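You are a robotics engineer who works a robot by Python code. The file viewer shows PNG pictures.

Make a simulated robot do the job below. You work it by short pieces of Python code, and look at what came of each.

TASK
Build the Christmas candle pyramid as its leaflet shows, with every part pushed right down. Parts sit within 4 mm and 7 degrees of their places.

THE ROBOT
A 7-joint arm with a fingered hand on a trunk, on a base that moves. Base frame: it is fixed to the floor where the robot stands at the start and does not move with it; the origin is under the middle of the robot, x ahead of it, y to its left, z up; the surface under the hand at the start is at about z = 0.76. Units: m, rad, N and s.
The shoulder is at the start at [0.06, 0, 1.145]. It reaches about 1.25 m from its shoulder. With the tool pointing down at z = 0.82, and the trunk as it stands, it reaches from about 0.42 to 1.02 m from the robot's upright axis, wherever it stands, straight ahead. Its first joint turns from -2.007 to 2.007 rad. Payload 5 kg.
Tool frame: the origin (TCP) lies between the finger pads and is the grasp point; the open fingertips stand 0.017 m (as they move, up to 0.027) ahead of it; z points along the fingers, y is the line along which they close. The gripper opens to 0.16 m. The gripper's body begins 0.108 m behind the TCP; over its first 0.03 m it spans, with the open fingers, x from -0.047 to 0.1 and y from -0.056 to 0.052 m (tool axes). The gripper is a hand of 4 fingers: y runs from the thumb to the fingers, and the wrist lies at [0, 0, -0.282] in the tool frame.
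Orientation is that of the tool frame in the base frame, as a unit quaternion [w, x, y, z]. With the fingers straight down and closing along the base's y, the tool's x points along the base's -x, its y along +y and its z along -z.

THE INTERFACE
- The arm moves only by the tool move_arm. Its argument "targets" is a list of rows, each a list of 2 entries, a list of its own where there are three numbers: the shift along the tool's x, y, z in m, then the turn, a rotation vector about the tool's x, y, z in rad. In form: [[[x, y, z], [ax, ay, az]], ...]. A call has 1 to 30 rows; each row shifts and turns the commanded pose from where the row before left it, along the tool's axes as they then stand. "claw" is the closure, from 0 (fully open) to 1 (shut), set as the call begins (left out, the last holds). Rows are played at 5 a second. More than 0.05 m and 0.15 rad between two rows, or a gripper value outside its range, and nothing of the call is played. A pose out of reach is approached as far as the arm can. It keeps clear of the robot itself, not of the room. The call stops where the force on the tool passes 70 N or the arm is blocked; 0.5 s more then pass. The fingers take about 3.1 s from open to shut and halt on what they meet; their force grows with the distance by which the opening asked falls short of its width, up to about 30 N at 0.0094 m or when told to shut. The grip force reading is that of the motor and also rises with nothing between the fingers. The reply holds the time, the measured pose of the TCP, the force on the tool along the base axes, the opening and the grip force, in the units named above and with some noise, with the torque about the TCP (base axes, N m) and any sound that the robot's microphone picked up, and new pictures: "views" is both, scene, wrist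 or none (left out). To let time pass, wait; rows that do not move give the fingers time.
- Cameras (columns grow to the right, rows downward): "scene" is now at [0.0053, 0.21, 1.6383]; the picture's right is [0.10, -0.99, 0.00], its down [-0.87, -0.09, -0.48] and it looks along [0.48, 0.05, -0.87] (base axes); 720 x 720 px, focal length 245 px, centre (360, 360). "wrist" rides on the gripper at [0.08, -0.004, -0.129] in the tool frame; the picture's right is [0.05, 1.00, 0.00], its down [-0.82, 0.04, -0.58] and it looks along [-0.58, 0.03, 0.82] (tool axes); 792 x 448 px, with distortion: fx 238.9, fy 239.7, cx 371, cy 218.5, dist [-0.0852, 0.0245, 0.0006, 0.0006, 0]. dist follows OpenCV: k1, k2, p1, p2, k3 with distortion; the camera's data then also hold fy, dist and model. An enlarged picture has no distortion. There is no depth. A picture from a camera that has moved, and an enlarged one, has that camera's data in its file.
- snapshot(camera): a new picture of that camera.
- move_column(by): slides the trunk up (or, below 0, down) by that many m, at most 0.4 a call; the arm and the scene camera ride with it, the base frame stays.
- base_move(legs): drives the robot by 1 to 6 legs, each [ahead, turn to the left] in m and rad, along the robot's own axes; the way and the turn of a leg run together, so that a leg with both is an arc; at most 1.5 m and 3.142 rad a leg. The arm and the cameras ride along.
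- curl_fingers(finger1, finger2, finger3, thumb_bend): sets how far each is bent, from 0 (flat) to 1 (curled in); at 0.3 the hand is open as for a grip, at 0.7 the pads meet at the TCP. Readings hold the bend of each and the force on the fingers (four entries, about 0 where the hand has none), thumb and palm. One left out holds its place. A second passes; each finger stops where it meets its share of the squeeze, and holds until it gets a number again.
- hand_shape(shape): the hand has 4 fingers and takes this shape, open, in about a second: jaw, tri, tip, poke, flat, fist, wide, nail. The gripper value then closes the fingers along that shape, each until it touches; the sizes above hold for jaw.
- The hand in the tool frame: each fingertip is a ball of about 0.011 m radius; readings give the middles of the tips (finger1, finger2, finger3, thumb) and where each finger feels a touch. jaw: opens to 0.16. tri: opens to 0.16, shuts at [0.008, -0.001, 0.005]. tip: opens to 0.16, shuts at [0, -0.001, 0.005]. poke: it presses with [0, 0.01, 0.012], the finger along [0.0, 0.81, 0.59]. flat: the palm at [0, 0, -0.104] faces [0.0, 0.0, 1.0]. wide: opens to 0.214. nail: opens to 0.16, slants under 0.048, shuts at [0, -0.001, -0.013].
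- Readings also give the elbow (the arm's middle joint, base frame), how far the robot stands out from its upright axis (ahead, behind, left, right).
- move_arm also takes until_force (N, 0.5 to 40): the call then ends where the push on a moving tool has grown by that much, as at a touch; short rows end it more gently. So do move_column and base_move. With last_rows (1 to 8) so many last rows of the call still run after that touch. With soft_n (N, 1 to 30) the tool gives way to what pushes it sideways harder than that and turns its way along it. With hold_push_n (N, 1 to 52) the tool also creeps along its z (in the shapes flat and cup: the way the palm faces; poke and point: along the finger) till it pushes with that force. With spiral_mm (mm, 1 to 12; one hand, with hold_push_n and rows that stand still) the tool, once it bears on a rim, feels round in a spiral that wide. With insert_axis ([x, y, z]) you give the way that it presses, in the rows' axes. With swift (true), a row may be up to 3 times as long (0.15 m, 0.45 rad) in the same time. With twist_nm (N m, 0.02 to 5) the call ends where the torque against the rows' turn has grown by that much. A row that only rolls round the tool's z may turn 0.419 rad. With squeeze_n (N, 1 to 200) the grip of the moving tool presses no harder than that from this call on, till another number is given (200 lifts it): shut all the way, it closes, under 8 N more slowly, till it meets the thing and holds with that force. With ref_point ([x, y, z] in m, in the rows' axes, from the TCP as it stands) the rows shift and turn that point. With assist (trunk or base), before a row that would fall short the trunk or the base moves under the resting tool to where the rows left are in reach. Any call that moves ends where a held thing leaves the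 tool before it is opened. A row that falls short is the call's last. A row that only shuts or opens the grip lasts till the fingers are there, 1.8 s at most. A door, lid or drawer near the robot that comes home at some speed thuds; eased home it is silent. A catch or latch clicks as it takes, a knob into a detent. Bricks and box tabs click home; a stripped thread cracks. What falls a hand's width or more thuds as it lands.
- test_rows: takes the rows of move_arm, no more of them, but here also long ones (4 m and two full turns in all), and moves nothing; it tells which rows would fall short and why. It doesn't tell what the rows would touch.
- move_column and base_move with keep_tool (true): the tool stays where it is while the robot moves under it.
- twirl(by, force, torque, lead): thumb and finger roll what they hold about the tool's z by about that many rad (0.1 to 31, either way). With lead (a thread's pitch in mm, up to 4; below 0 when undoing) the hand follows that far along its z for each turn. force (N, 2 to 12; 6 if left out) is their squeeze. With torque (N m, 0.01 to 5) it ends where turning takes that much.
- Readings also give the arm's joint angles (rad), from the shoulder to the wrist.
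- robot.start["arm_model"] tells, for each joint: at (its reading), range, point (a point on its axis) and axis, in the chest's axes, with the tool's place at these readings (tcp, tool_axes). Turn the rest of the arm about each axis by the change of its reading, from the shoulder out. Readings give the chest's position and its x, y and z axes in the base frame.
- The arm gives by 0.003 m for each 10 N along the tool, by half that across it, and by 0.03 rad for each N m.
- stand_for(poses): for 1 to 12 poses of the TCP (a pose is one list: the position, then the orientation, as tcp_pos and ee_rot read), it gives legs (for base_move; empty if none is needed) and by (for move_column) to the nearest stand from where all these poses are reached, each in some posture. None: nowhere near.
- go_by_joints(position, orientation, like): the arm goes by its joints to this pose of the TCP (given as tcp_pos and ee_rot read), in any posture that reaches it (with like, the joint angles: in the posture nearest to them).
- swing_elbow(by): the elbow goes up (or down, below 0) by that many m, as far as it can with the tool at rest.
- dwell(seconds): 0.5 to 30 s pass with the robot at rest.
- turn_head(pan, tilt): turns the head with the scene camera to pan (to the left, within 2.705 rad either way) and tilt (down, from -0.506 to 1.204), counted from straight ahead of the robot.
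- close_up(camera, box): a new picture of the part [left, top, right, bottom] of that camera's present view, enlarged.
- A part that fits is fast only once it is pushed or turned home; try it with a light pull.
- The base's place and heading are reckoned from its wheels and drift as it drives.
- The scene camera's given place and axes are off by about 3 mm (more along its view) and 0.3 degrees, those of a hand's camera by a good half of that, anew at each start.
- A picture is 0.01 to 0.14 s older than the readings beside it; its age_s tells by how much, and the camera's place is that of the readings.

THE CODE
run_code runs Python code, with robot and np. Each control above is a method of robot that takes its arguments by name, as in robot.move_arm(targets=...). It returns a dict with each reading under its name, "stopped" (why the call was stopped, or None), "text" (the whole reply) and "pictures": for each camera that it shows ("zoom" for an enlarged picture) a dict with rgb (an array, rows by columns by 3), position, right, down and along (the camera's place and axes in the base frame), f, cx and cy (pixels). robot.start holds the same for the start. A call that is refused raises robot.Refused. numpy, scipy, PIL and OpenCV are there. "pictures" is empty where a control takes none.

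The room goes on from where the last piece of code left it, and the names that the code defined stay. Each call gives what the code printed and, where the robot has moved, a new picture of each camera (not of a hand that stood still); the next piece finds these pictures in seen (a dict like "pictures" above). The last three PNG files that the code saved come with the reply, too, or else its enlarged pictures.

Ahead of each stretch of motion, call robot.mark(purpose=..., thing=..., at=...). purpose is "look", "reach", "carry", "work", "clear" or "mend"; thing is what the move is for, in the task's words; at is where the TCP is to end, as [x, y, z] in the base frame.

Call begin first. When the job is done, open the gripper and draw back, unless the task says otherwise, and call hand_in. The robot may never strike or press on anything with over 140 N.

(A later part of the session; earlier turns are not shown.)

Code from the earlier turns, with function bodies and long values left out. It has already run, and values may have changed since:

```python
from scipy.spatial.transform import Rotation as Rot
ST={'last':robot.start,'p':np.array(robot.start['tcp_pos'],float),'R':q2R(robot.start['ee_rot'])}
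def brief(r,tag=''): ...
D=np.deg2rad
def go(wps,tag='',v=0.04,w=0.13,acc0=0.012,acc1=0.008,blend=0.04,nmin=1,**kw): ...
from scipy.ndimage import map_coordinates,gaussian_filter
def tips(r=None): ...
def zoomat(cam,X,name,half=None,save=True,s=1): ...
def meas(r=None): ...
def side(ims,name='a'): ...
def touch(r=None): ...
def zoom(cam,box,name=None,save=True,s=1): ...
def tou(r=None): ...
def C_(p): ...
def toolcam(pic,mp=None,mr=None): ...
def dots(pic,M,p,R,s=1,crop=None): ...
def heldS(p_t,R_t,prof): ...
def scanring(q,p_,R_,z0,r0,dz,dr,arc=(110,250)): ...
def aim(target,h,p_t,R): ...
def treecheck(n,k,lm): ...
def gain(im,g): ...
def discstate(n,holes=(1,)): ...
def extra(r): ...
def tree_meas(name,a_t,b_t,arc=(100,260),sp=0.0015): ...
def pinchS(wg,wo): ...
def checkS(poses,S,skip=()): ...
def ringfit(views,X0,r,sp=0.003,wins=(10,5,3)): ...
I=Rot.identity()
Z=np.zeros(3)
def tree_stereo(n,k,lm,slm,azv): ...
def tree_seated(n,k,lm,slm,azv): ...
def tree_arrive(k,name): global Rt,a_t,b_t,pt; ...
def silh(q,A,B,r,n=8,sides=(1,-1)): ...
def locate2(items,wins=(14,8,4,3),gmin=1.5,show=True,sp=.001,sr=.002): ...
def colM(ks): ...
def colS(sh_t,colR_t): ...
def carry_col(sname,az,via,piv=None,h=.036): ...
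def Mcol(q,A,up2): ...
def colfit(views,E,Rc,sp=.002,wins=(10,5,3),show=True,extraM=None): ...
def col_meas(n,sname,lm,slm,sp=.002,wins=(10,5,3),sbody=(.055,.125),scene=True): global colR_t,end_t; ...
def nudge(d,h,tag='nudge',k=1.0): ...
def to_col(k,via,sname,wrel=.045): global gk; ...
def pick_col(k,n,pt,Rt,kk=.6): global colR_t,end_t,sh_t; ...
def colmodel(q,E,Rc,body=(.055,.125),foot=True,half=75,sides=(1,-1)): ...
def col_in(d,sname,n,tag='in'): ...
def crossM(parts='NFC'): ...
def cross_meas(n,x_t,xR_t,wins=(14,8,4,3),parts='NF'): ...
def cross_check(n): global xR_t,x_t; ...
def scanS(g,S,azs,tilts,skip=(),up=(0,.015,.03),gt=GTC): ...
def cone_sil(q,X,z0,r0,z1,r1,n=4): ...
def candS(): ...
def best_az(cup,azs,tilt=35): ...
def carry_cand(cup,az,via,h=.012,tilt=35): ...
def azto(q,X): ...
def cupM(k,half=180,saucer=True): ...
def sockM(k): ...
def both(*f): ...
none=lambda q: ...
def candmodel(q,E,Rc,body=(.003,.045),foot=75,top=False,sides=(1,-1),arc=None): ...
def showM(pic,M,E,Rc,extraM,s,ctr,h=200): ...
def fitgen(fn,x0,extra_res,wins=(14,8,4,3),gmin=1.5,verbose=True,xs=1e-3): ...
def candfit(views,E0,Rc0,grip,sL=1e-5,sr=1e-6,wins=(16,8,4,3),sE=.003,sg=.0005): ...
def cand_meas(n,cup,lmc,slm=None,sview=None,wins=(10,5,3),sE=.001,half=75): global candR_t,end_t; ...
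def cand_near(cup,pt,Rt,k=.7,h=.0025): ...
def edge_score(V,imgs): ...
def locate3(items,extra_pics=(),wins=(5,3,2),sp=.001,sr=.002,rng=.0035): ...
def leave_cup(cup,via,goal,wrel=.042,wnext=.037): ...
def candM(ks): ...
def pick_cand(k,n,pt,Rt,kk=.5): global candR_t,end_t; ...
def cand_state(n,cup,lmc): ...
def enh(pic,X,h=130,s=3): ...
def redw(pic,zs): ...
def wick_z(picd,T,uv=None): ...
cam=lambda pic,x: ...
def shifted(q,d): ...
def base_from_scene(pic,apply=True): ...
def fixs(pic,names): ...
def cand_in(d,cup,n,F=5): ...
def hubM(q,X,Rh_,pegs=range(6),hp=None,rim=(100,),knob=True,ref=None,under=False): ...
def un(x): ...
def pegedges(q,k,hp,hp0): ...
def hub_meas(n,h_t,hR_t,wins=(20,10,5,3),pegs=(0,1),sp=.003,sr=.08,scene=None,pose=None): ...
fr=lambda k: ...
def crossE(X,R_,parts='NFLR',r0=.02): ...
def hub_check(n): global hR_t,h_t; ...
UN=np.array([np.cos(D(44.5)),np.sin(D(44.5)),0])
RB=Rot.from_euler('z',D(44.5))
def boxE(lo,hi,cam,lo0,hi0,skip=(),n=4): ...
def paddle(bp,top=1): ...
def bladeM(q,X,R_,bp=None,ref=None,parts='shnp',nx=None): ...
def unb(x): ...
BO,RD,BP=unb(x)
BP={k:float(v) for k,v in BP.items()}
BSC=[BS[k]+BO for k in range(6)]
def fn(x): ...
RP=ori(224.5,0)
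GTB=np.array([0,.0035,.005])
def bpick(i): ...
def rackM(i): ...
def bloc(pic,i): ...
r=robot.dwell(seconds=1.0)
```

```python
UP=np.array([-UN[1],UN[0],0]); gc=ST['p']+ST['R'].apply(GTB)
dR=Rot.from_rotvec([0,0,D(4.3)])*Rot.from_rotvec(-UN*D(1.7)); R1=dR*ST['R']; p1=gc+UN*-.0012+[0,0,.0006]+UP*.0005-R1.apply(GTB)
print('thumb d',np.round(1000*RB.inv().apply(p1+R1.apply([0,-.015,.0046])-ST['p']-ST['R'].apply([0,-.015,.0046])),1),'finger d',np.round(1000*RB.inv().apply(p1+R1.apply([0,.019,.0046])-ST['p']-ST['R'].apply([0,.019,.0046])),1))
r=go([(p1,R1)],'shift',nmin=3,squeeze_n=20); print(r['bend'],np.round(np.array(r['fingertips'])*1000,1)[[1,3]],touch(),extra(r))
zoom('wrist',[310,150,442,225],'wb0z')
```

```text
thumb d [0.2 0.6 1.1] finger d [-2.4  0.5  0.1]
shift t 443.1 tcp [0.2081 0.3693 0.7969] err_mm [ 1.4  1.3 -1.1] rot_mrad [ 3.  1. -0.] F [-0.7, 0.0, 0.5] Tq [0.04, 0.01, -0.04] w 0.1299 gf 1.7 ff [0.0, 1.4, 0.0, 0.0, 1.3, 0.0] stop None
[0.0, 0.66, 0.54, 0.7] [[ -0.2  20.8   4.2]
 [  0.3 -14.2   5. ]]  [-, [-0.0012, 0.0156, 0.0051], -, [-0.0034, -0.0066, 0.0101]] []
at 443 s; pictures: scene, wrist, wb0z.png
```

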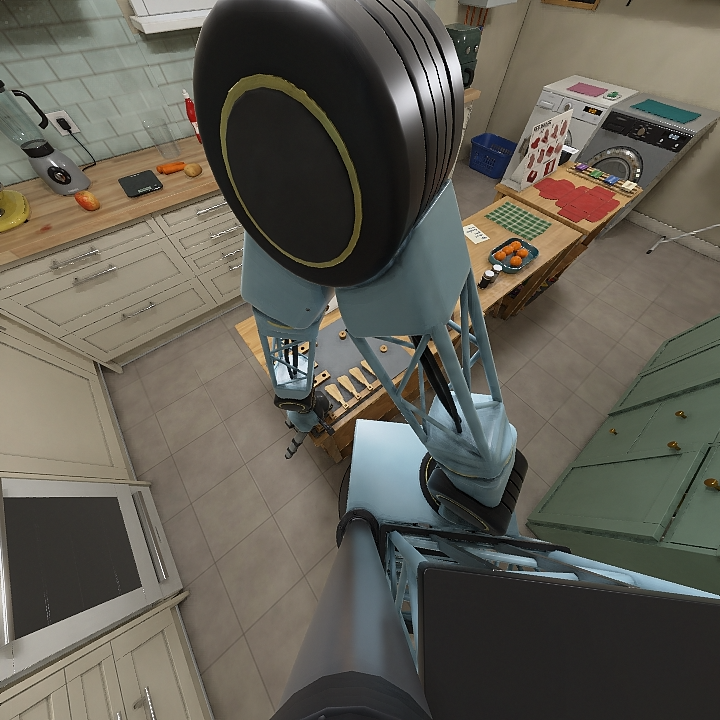

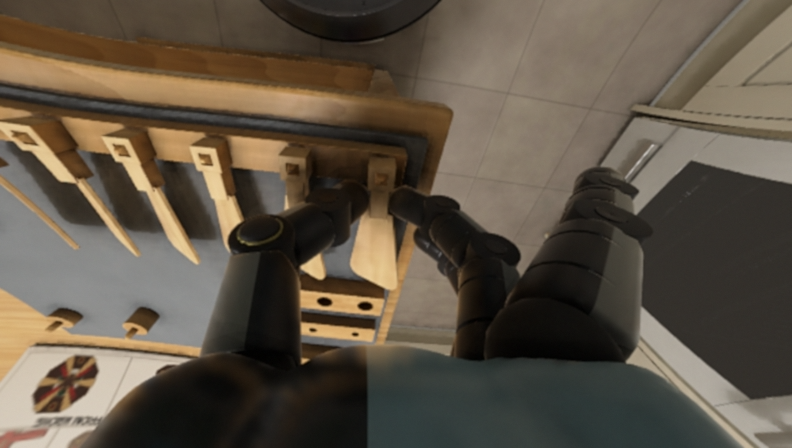

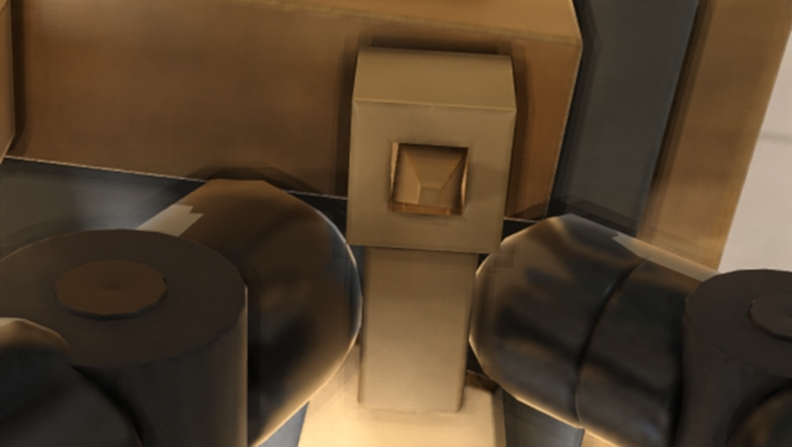

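```python
zoom('wrist',[200,90,560,294],'wb0q',save=False)
def blade_in_tool(pic,X0,R0,sp=.0012,sr=.04,wins=(8,5,3),parts='shnp',show=True,more=()):
    qs_=[toolcam(p_) for p_ in (pic,*more)]
    u=lambda x:(X0+x[:3],Rot.from_rotvec(x[3:])*R0)
    f=lambda x:[(q,bladeM(q,*u(x),ref=(X0,R0,BP),parts=parts)) for q in qs_]
    x=fitgen(f,np.zeros(6),lambda x:np.r_[x[:3]/sp,x[3:]/sr]*1.5,wins,gmin=1.0); X,R_=u(x)
    RT0=RP.inv()*RB
    print('blade in tool',np.round(X*1000,1),'roll,pitch,yaw',np.round(np.rad2deg((RT0.inv()*R_).as_rotvec()),1))
    f2,th=tips(); print(' finger in blade',np.round(1000*R_.inv().apply(f2-X),1),'thumb',np.round(1000*R_.inv().apply(th-X),1),'touch',[None if t is None else np.round(1000*R_.inv().apply(t-X),1) for t in (tou() or [])])
    if show: side([dots(q,M,Z,I,s=2 if len(qs_)==1 else 1.2) for q,M in f(x)])
    return X,R_
pt,Rt=locate3([('wb0q',lambda q:bladeM(q,BSC[1],RD,parts='sh')+bladeM(q,BSC[2],RD,parts='sh'))],wins=(6,4,3),sp=.0015,sr=.003)
print('grip in rack',np.round(1000*RD.inv().apply(pt+Rt.apply(GTB)-BSC[0]),1))
b_t,bR_t=blade_in_tool('wb0q',Rt.inv().apply(BSC[0]-pt),Rt.inv()*Rot.from_euler('z',D(3))*RD,more=('wb0z',))
print('blade world',np.round(1000*RB.inv().apply(pt+Rt.apply(b_t)-BSC[0]),1),np.round(np.rad2deg((RB.inv()*Rt*bR_t).as_rotvec()),1))
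```

```text
fit n [86] med px [0.29]
true [0.2081 0.3685 0.7981] -reading [-0.  -0.8  1.2] -cmd [1.4 0.5 0.1] [ 1. -0. -6.]
grip in rack [18.4 -0.1 -5.1]
fit n [72, 57] med px [0.34, 0.22]
blade in tool [18.7  4.8 -1.8] roll,pitch,yaw [2.5 0.4 0.1]
 finger in blade [19.  15.7 -6.5] thumb [ 18.4 -19.3  -5.8] touch [None, array([20. , 10.5, -7.2]), None, array([ 22.2, -11.9, -11.2])]
blade world [-0.6  0.1  0.6] [0.9 0.4 4. ]
at 443 s; pictures: a.png
```

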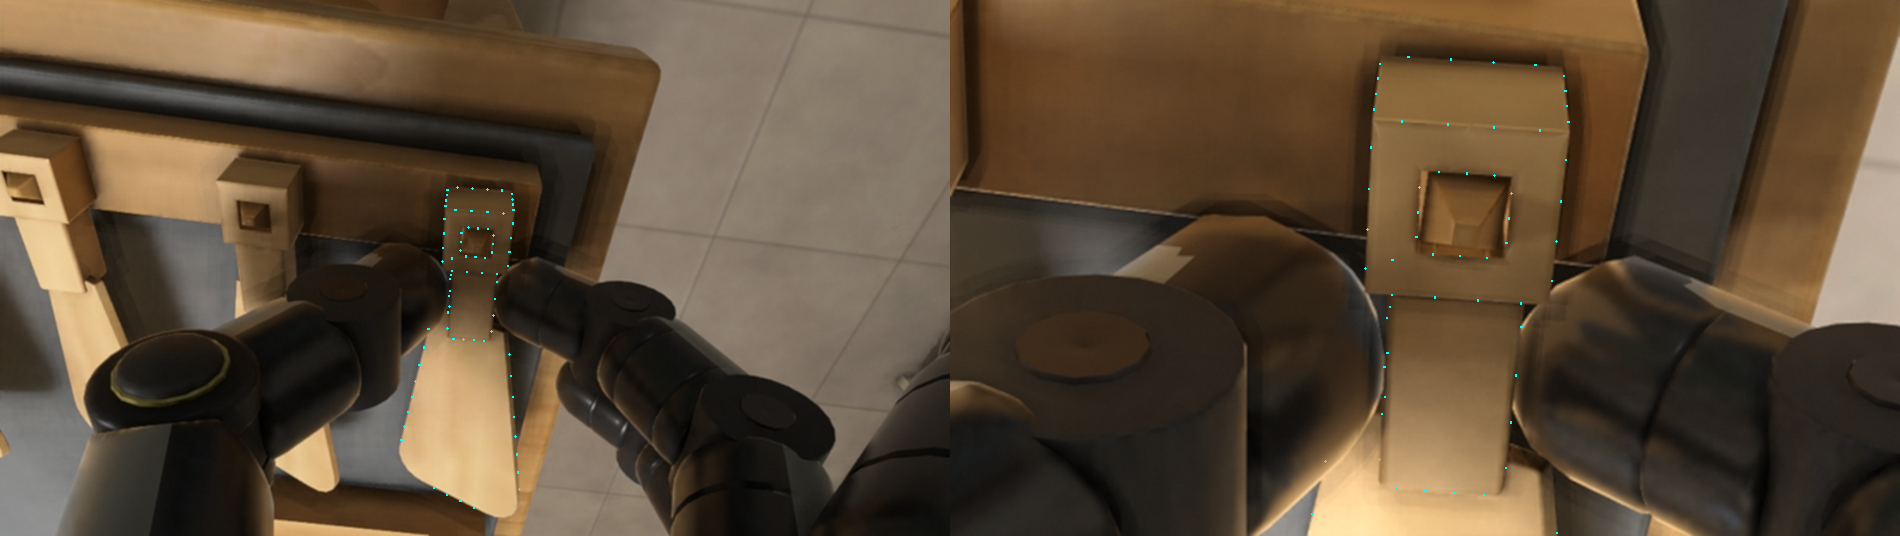

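```python
r=robot.curl_fingers(finger2=.76,thumb_bend=.74); brief(r,'tighten'); print(r['bend'],np.round(np.array(r['fingertips'])*1000,1)[[1,3]],touch(),extra(r))
zoom('wrist',[310,150,442,225],'wb0z',save=False); zoom('wrist',[200,90,560,294],'wb0q',save=False)
b_t,bR_t=blade_in_tool('wb0q',b_t,bR_t,more=('wb0z',))
```

```text
tighten t 443.9 tcp [0.2085 0.3682 0.7963] err_mm [ 1.8  0.2 -1.7] rot_mrad [ 4.  2. -0.] F [3.7, -2.3, -1.3] Tq [0.11, 0.09, -0.06] w 0.1233 gf 15.3 ff [0.0, 15.5, 0.1, 0.1, 15.1, 0.0] stop None
[0.0, 0.65, 0.54, 0.72] [[ 0.3 21.   4.3]
 [ 0.5 -7.9  0.6]]  [-, [0.0017, 0.0182, 0.007], -, [0.0, 0.0024, 0.0006]] []
fit n [60, 36] med px [0.68, 0.43]
blade in tool [19.   4.9 -3. ] roll,pitch,yaw [-0.3 -0.3  1. ]
 finger in blade [18.9 15.8 -7.3] thumb [ 18.2 -13.1  -3.7] touch [None, array([ 17.5,  13. , -10. ]), None, array([18.9, -2.8, -3.7])]
at 444 s; pictures: scene, wrist, a.png
```

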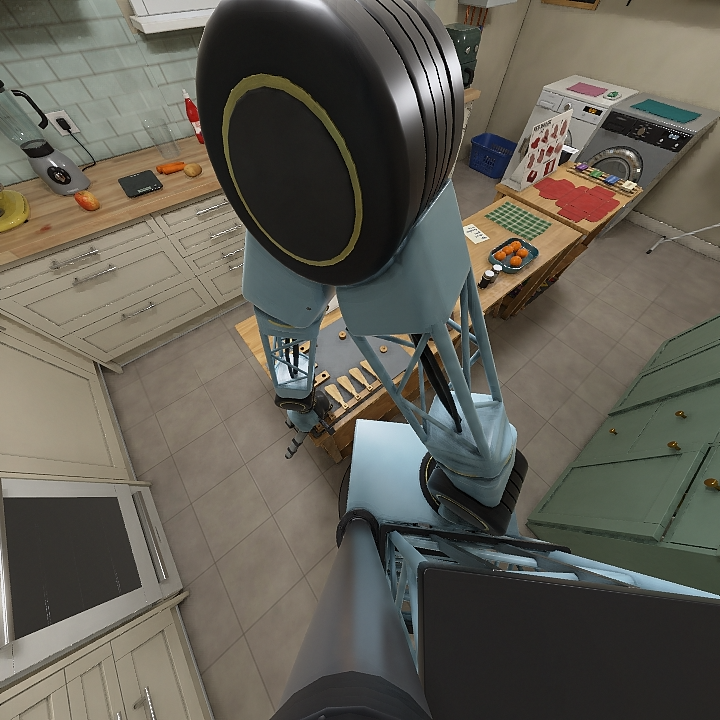

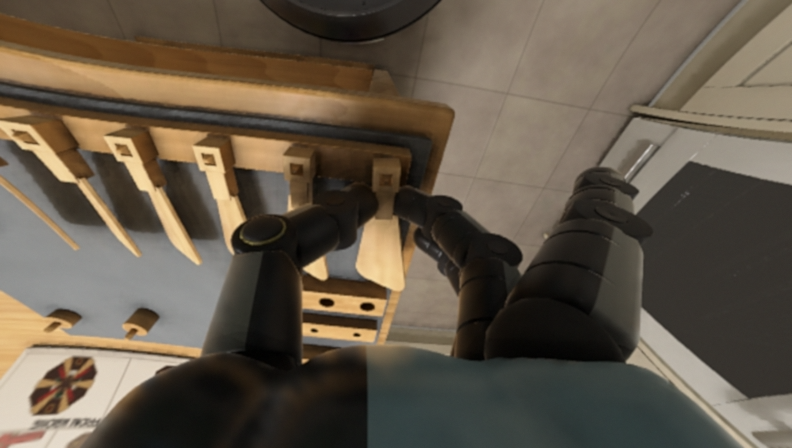

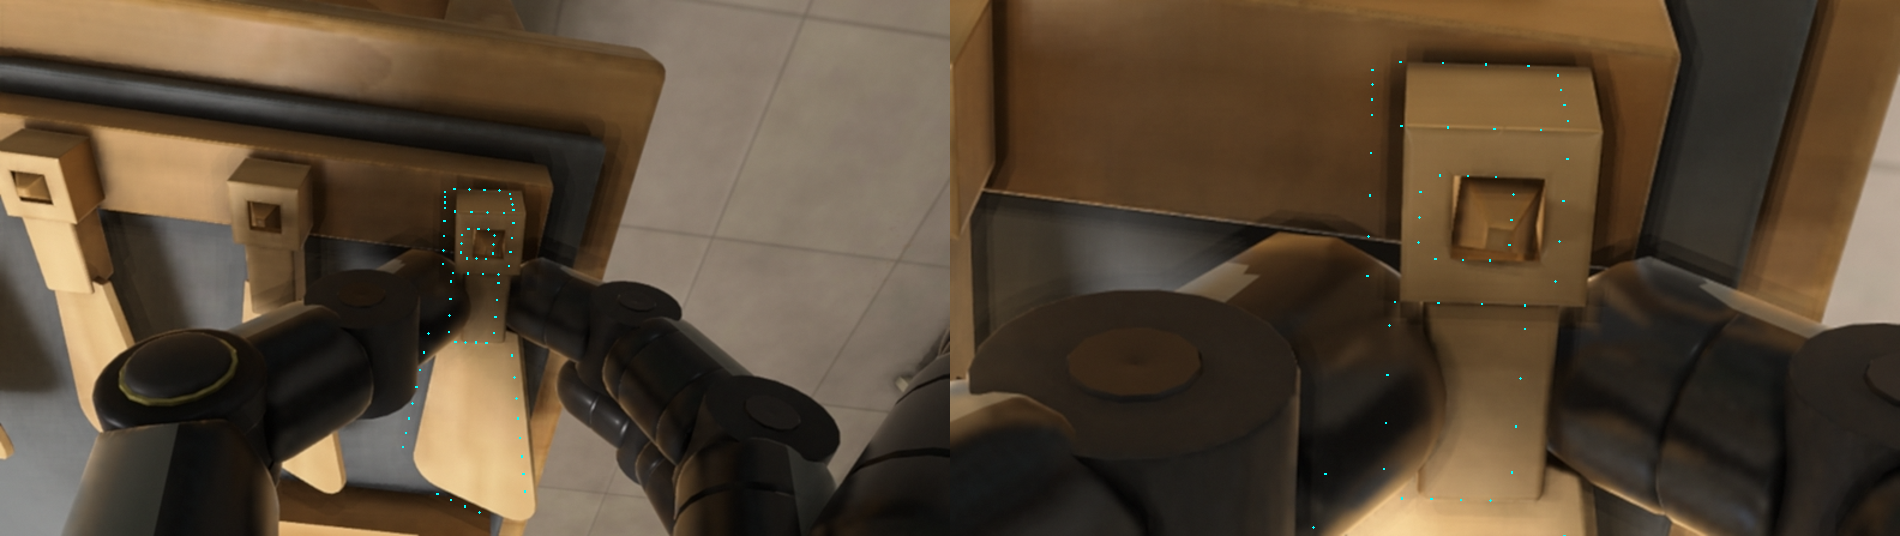

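```python
b_t,bR_t=blade_in_tool('wb0q',np.array([.0187,.0078,-.002]),RP.inv()*RB,more=('wb0z',),parts='sthep')
pt,Rt=locate3([('wb0q',lambda q:bladeM(q,BSC[1],RD,parts='sh')+bladeM(q,BSC[2],RD,parts='sh'))],wins=(6,4,3),sp=.0015,sr=.003,rng=.005)
print('blade world',np.round(1000*RB.inv().apply(pt+Rt.apply(b_t)-BSC[0]),1),np.round(np.rad2deg((RB.inv()*Rt*bR_t).as_rotvec()),1))
zoomat('scene',BSC[2]+UN*.02,'sb0q',save=False)
side([dots('sb0q',sum([bladeM(C_('sb0q'),BSC[j],RD,parts='shp') for j in (3,4,5)],[]),Z,I,s=1.3),dots('sb0',sum([bladeM(C_('sb0'),BSC[j],RD,parts='shp') for j in (3,4,5)],[]),Z,I,s=1.3)],'b')
```

```text
fit n [86, 70] med px [0.17, 0.21]
blade in tool [18.9  7.6 -2.7] roll,pitch,yaw [ 1.2 -0.1  1.7]
 finger in blade [19.  12.7 -7.3] thumb [ 17.9 -16.1  -3. ] touch [None, array([17.5,  9.8, -9.9]), None, array([18.7, -5.9, -3.2])]
fit n [88] med px [0.25]
true [0.2102 0.367  0.7976] -reading [ 1.7 -1.2  1.3] -cmd [ 3.5 -1.1 -0.4] [ 3.  1. -3.]
blade world [-0.7  0.3  0.9] [-0.3 -0.2  5.8]
at 444 s; pictures: a.png, b.png
```

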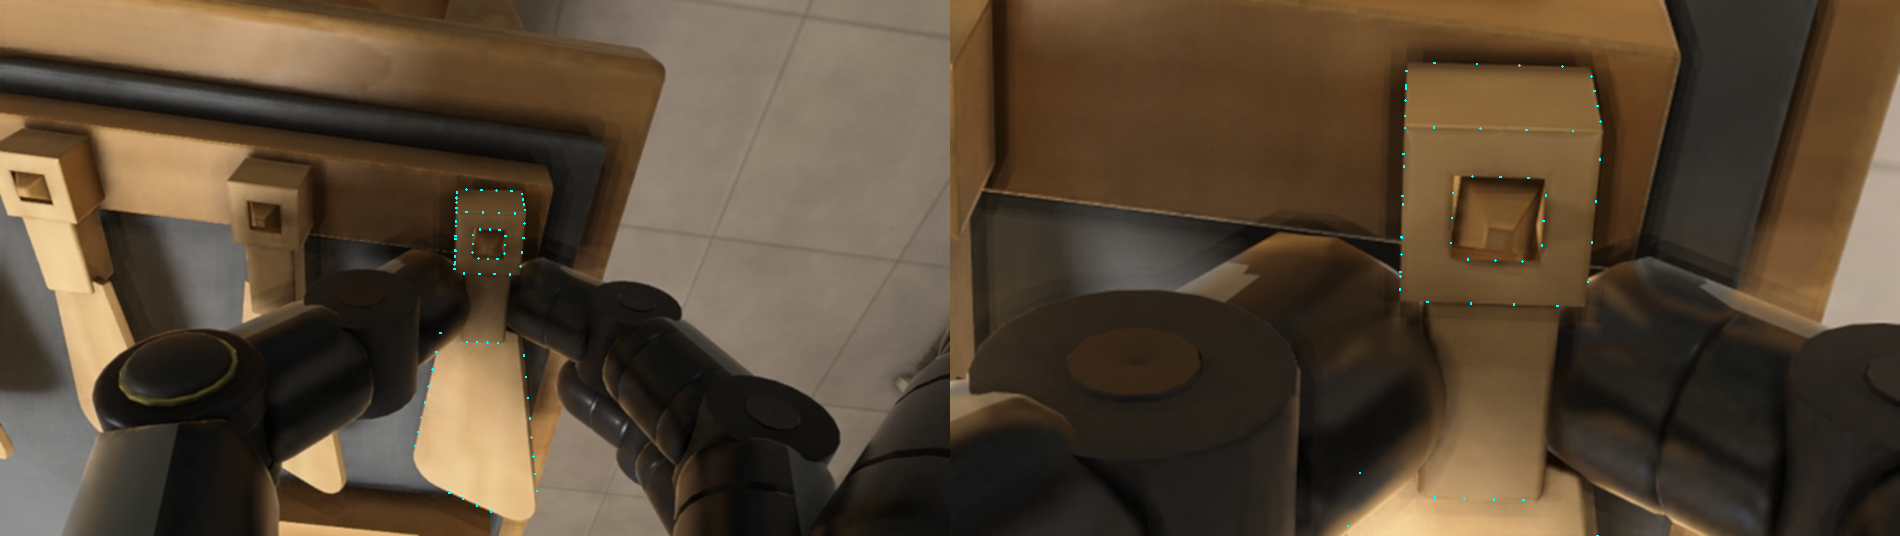

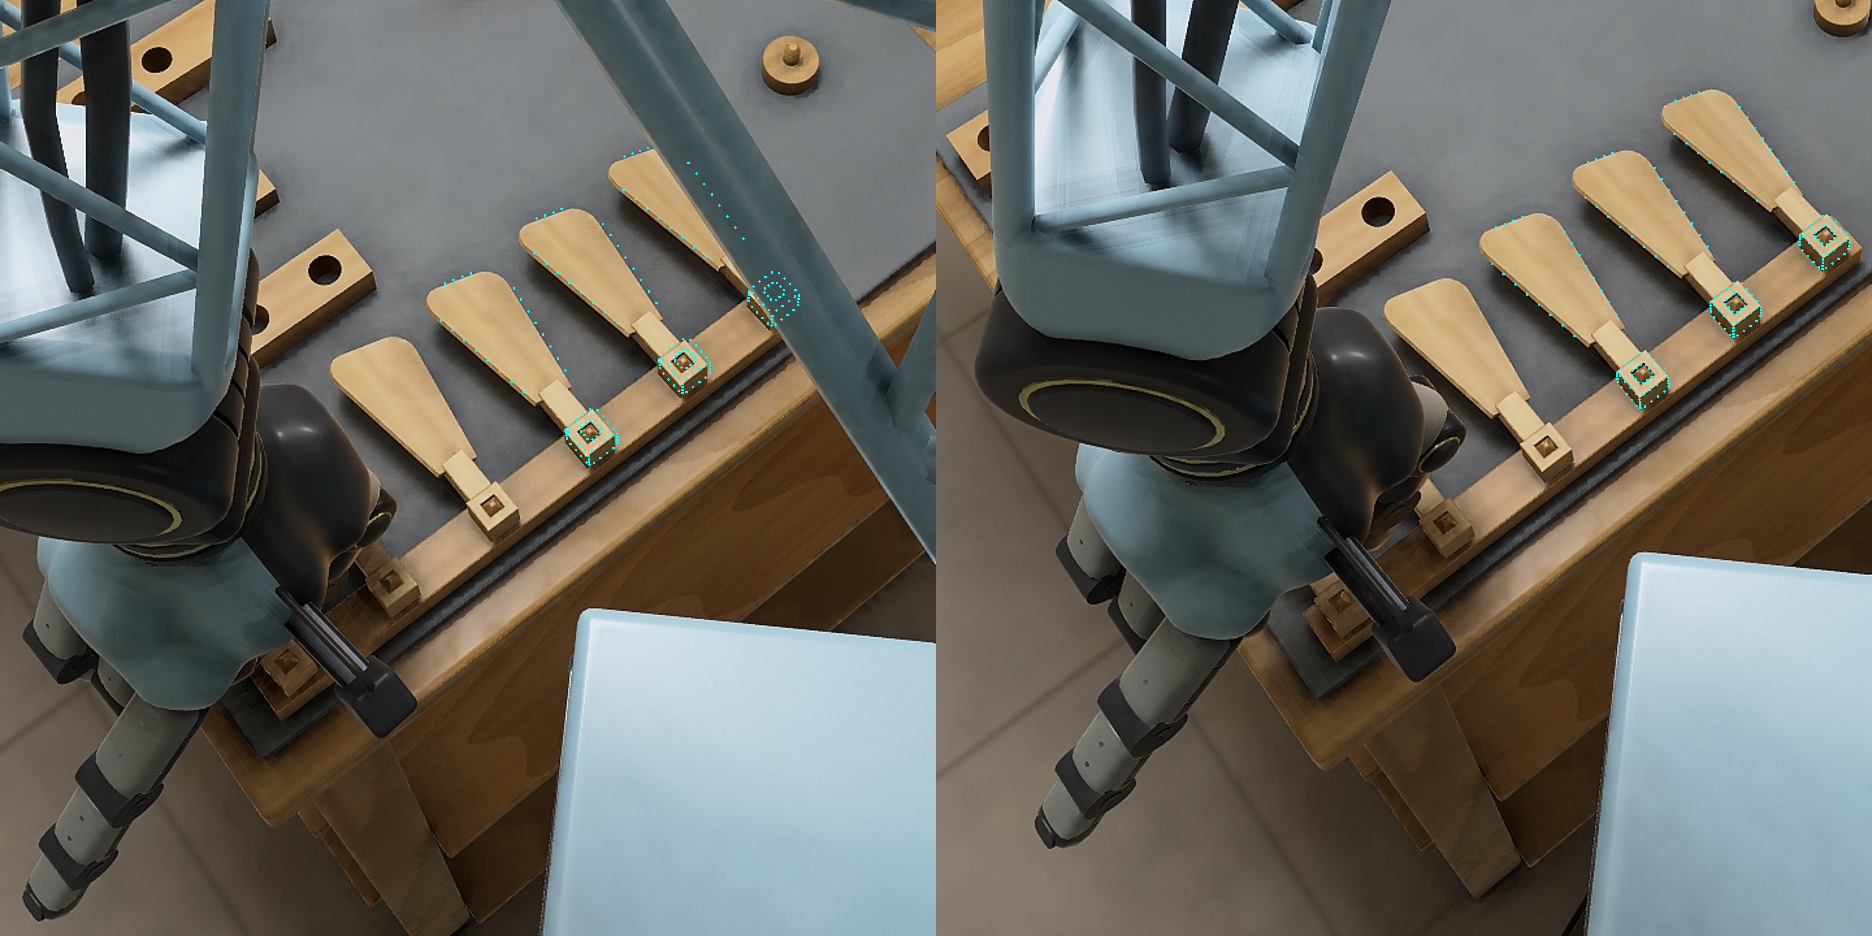

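```python
robot.mark(purpose='carry',thing='blade',at=[.733,-.029,1.004])
pk=ST['p']+ST['R'].apply([.0189,.0050,-.002]); R1=Rot.from_euler('z',D(-4))*ST['R']; p1=pk-R1.apply([.0189,.0074,-.002])
r=go([(p1,R1)],'follow',nmin=2); print(np.round(np.array(r['fingertips'])*1000,1)[[1,3]],touch())
if np.linalg.norm(r['force'][:2])<2.2:
    r=go([(ST['p']+[0,0,.024],ST['R'])],'lift b0',v=.006,acc0=.004,acc1=.006,until_force=4); print(np.round(np.array(r['fingertips'])*1000,1)[[1,3]],touch())
zoom('wrist',[310,150,442,225],'wb0z',save=False); zoom('wrist',[200,90,560,294],'wb0q',save=False)
b_t,bR_t=blade_in_tool('wb0q',b_t,bR_t,more=('wb0z',),parts='sthep',wins=(12,8,5,3))
```

```text
follow t 444.9 tcp [0.2106 0.366  0.7971] err_mm [ 1.5  0.8 -1. ] rot_mrad [ 4. -1.  4.] F [2.6, -0.9, 0.2] Tq [0.05, 0.03, -0.01] w 0.1206 gf 14.1 ff [0.0, 13.2, 0.0, 0.1, 13.9, 0.0] stop None
[[-0.6 23.6  4.8]
 [-0.4 -6.4  0.3]]  [-, [0.0007, 0.0183, 0.0048], -, [0.0002, 0.0041, 0.001]]
fit n [69, 47] med px [0.39, 0.29]
blade in tool [18.6  8.4 -2.8] roll,pitch,yaw [ 1.6 -0.4  2.5]
 finger in blade [19.8 14.2 -8.1] thumb [ 18.3 -15.7  -2.7] touch [None, array([18.3,  8.9, -7.9]), None, array([18.2, -5.2, -3.7])]
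at 445 s; pictures: scene, wrist, a.png
```

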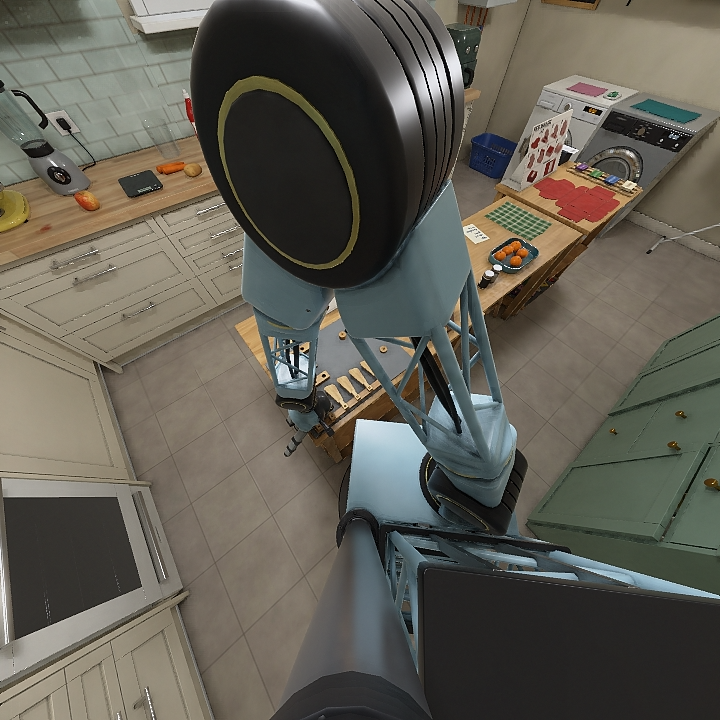

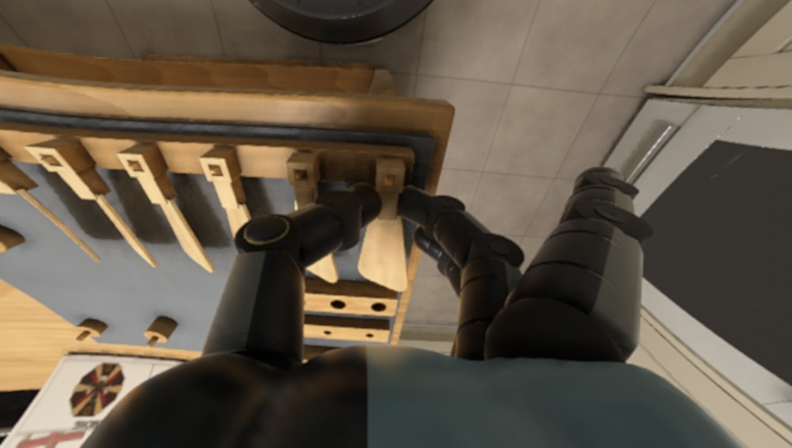

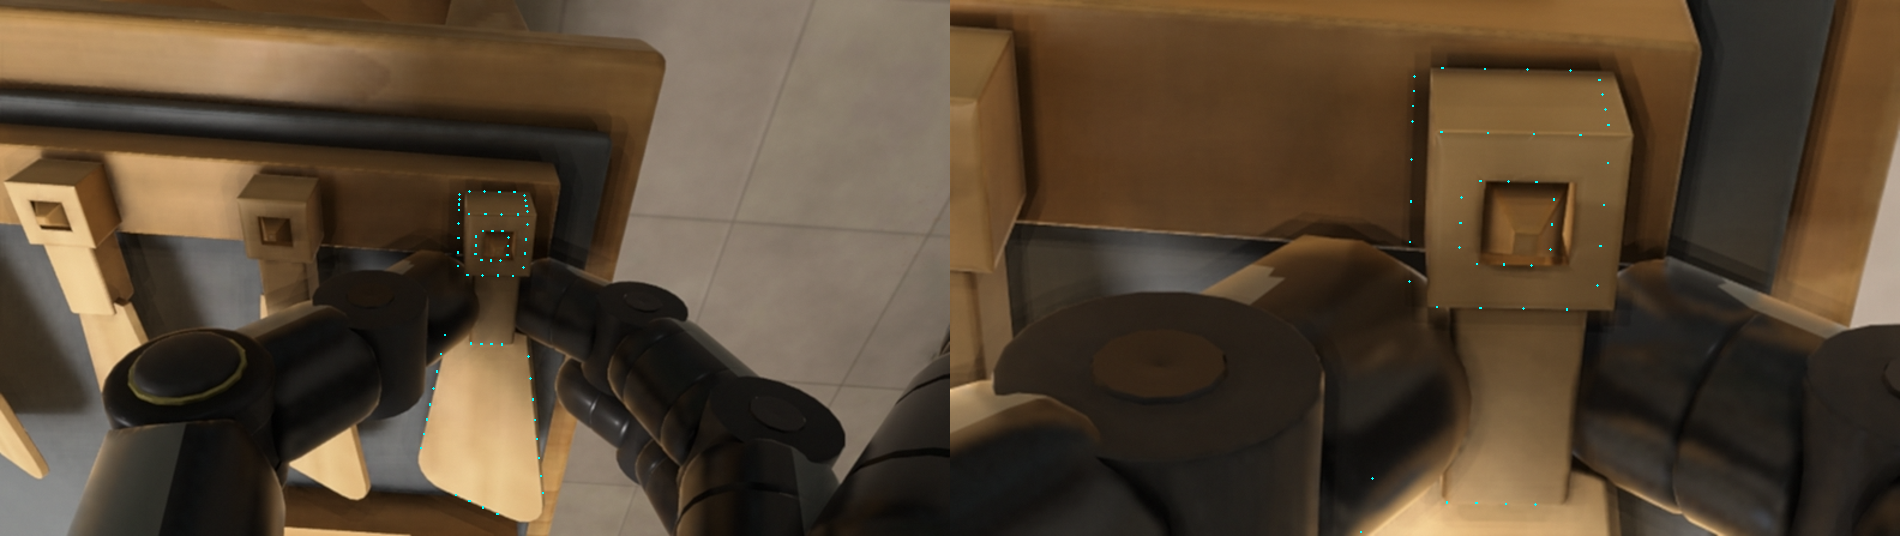

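```python
print(ST['last']['bend'])
r=robot.curl_fingers(thumb_bend=.722); brief(r,'thumb'); print(r['bend'],np.round(np.array(r['fingertips'])*1000,1)[[1,3]],touch(),extra(r))
def blade_meas(n,X0,R0,show=True,shot=True,parts='sthep'):
    if shot: zoom('wrist',[310,150,442,225],'wbz%s'%n,save=False); zoom('wrist',[200,100,560,304],'wbq%s'%n,save=False)
    pics=('wbq%s'%n,'wbz%s'%n); qs_=[toolcam(p_) for p_ in pics]; imgs=[gaussian_filter(q['rgb'].astype(float),(1.2,1.2,0)) for q in qs_]
    f2,th=tips(); X0=X0.copy(); X0[1]=(f2[1]+th[1])/2+.0014
    Ms=[bladeM(q,X0,R0,parts='sth') for q in qs_]
    best=max((edge_score([(q,[(m[0]+[a,b,0],m[1]) for m in M]) for q,M in zip(qs_,Ms)],imgs),a,b) for a in np.arange(-.002,.0021,.0003) for b in np.arange(-.003,.0031,.0003)); X0=X0+[best[1],best[2],0]
    RR=[R0*Rot.from_euler('yz',[D(a),D(b)]) for a in np.arange(-6,6.1,1) for b in np.arange(-5,5.1,.5)]
    R0=RR[int(np.argmax([edge_score([(qs_[0],bladeM(qs_[0],X0,R_,parts='ep'))],imgs[:1]) for R_ in RR]))]
    return blade_in_tool(pics[0],X0,R0,more=pics[1:],parts=parts,wins=(8,5,3),show=show)
b_t,bR_t=blade_meas('0',b_t,bR_t)
```

```text
[0.0, 0.64, 0.54, 0.74]
thumb t 446.1 tcp [0.2102 0.3645 0.7963] err_mm [ 1.1 -0.7 -1.8] rot_mrad [ 2. -2.  4.] F [3.2, -1.2, 1.6] Tq [0.02, 0.05, -0.01] w 0.1208 gf 6.4 ff [0.0, 6.6, 0.0, 0.0, 6.0, 0.1] stop None
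[0.0, 0.63, 0.54, 0.73] [[-0.4 25.5  5.3]
 [ 0.1 -5.5  0.1]]  [-, [0.0018, 0.0209, 0.0065], -, [-0.0004, 0.0051, 0.0005]] []
fit n [88, 67] med px [0.41, 0.49]
blade in tool [18.5 10.1 -3. ] roll,pitch,yaw [ 1.5 -0.3  2.2]
 finger in blade [19.4 14.4 -8.8] thumb [ 17.7 -16.4  -2.8] touch [None, array([17. ,  9.9, -9.9]), None, array([18.6, -5.8, -3.5])]
at 446 s; pictures: scene, wrist, a.png
```

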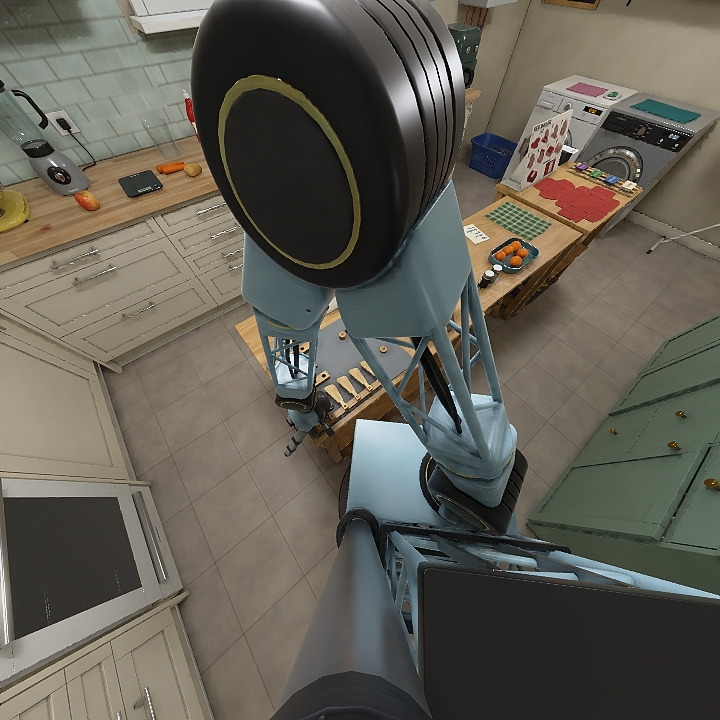

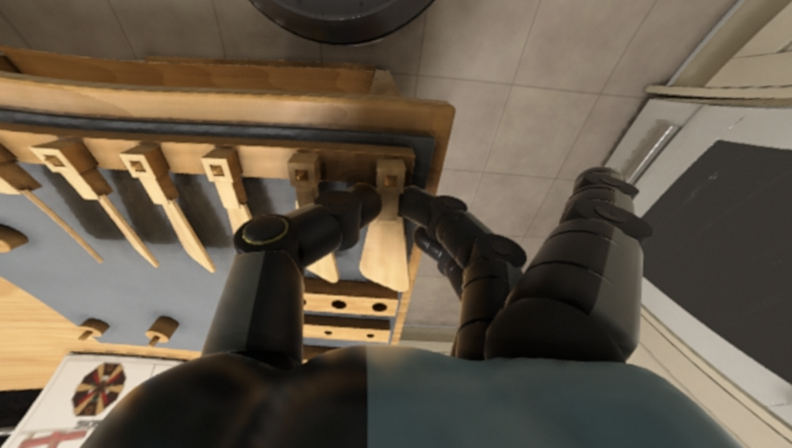

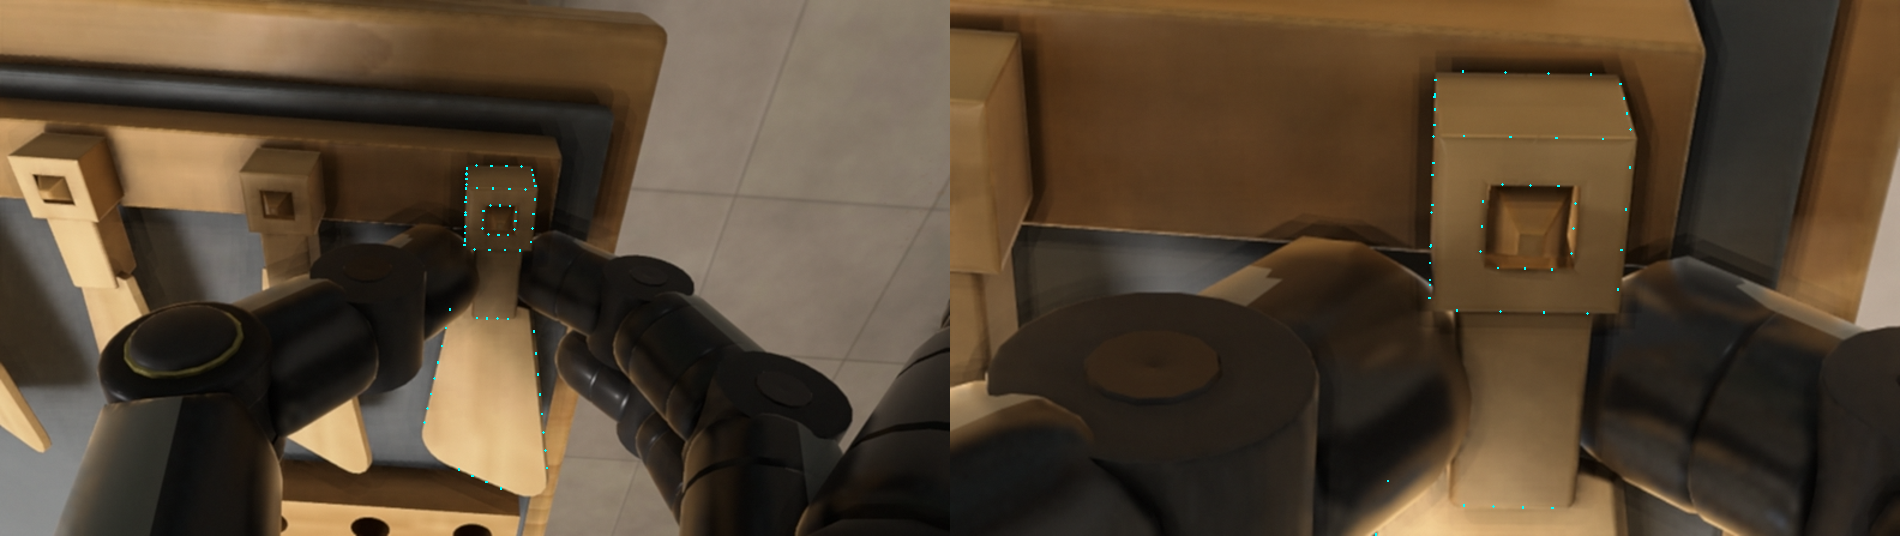

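```python
r=go([(ST['p']-UP*.001+[0,0,.003],ST['R']),(ST['p']-UP*.001+[0,0,.024],ST['R'])],'lift b0',v=.006,acc0=.003,acc1=.006,blend=.001,until_force=5); print(r['bend'],np.round(np.array(r['fingertips'])*1000,1)[[1,3]],touch(),extra(r))
b_t,bR_t=blade_meas('0',b_t,bR_t)
```

```text
lift b0 t 447.3 tcp [0.21   0.3654 0.8039] err_mm [0.2 1.  0. ] rot_mrad [ 2. -2.  4.] F [-1.1, -0.6, -0.5] Tq [0.0, -0.02, 0.02] w 0.1255 gf 0.2 ff [0.1, 0.6, 0.1, 0.1, 0.4, 0.0] stop stopped in row 4: the held thing left the tool; the commanded pose is now the measured one
[0.0, 0.63, 0.54, 0.71] [[  0.3  24.4   4.4]
 [ -0.5 -10.1   2.7]]  [-, [-0.0055, 0.0168, 0.0064], -, [-0.0012, 0.0022, 0.0035]] []
fit n [84, 66] med px [0.84, 1.36]
blade in tool [21.3  9.2 -3.2] roll,pitch,yaw [ 3.2  1.8 -0.7]
 finger in blade [21.1 15.  -7.8] thumb [ 22.2 -19.3  -4.1] touch [None, array([27.1,  7.4, -9.2]), None, array([22.8, -7.1, -5.6])]
at 447 s; pictures: scene, wrist, a.png
```

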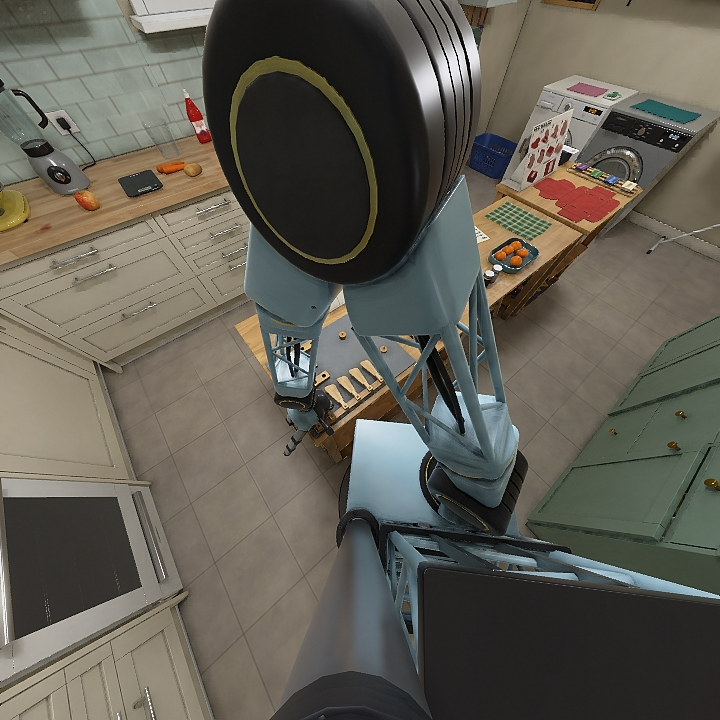

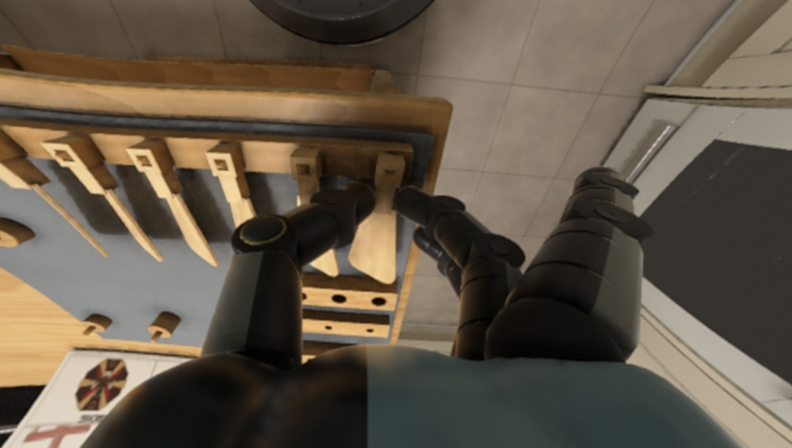

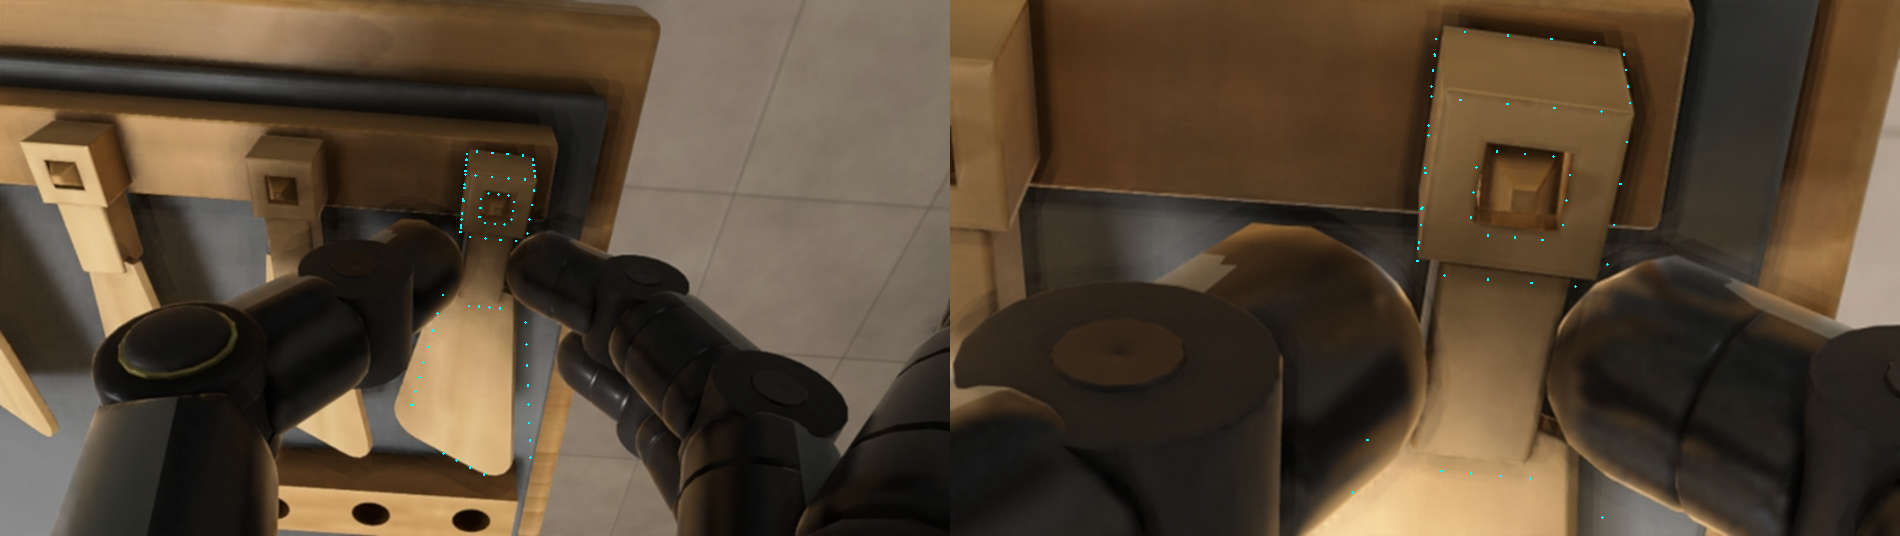

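```python
ST['p'],ST['R']=meas()
pt,Rt=locate3([('wbq0',lambda q:bladeM(q,BSC[1],RD,parts='sh')+bladeM(q,BSC[2],RD,parts='sh'))],wins=(6,4,3),sp=.0015,sr=.003,rng=.005)
print('grip in rack',np.round(1000*RD.inv().apply(pt+Rt.apply(GTB)-BSC[0]),1))
qs_=[toolcam('wbq0')]; imgs=[gaussian_filter(qs_[0]['rgb'].astype(float),(1.2,1.2,0))]
cands=[(h,a,b) for h in np.arange(0,.008,.001) for a in np.arange(-6,4,1) for b in np.arange(-6,6,1)]
pose=lambda h,a,b:(Rt.inv().apply(BSC[0]+[0,0,h]-pt),Rt.inv()*RB*Rot.from_euler('yz',[D(a),D(b)]))
k=cands[int(np.argmax([edge_score([(qs_[0],bladeM(qs_[0],*pose(*k),parts='sthep'))],imgs) for k in cands]))]; print(k)
b_t,bR_t=blade_in_tool('wbq0',*pose(*k),more=('wbz0',),parts='sthep')
print('blade world',np.round(1000*RB.inv().apply(pt+Rt.apply(b_t)-BSC[0]),1),np.round(np.rad2deg((RB.inv()*Rt*bR_t).as_rotvec()),1))
```

```text
fit n [96] med px [0.2]
true [0.2126 0.3646 0.8042] -reading [ 2.6 -0.8  0.3] -cmd [ 2.6 -0.8  0.3] [-0. -1. -1.]
grip in rack [18.8 -6.1  1. ]
(np.float64(0.001), np.int64(1), np.int64(-4))
fit n [86, 69] med px [0.38, 0.2]
blade in tool [19.2 10.   2.9] roll,pitch,yaw [ 1.   1.6 -4.5]
 finger in blade [17.8 15.8 -1.3] thumb [ 21.2 -18.5   1.1] touch [None, array([24.2,  8.6, -3. ]), None, array([21. , -6.2,  0.1])]
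blade world [-0.5  0.4  1.8] [-0.7  1.3 -4. ]
at 447 s; pictures: a.png
```

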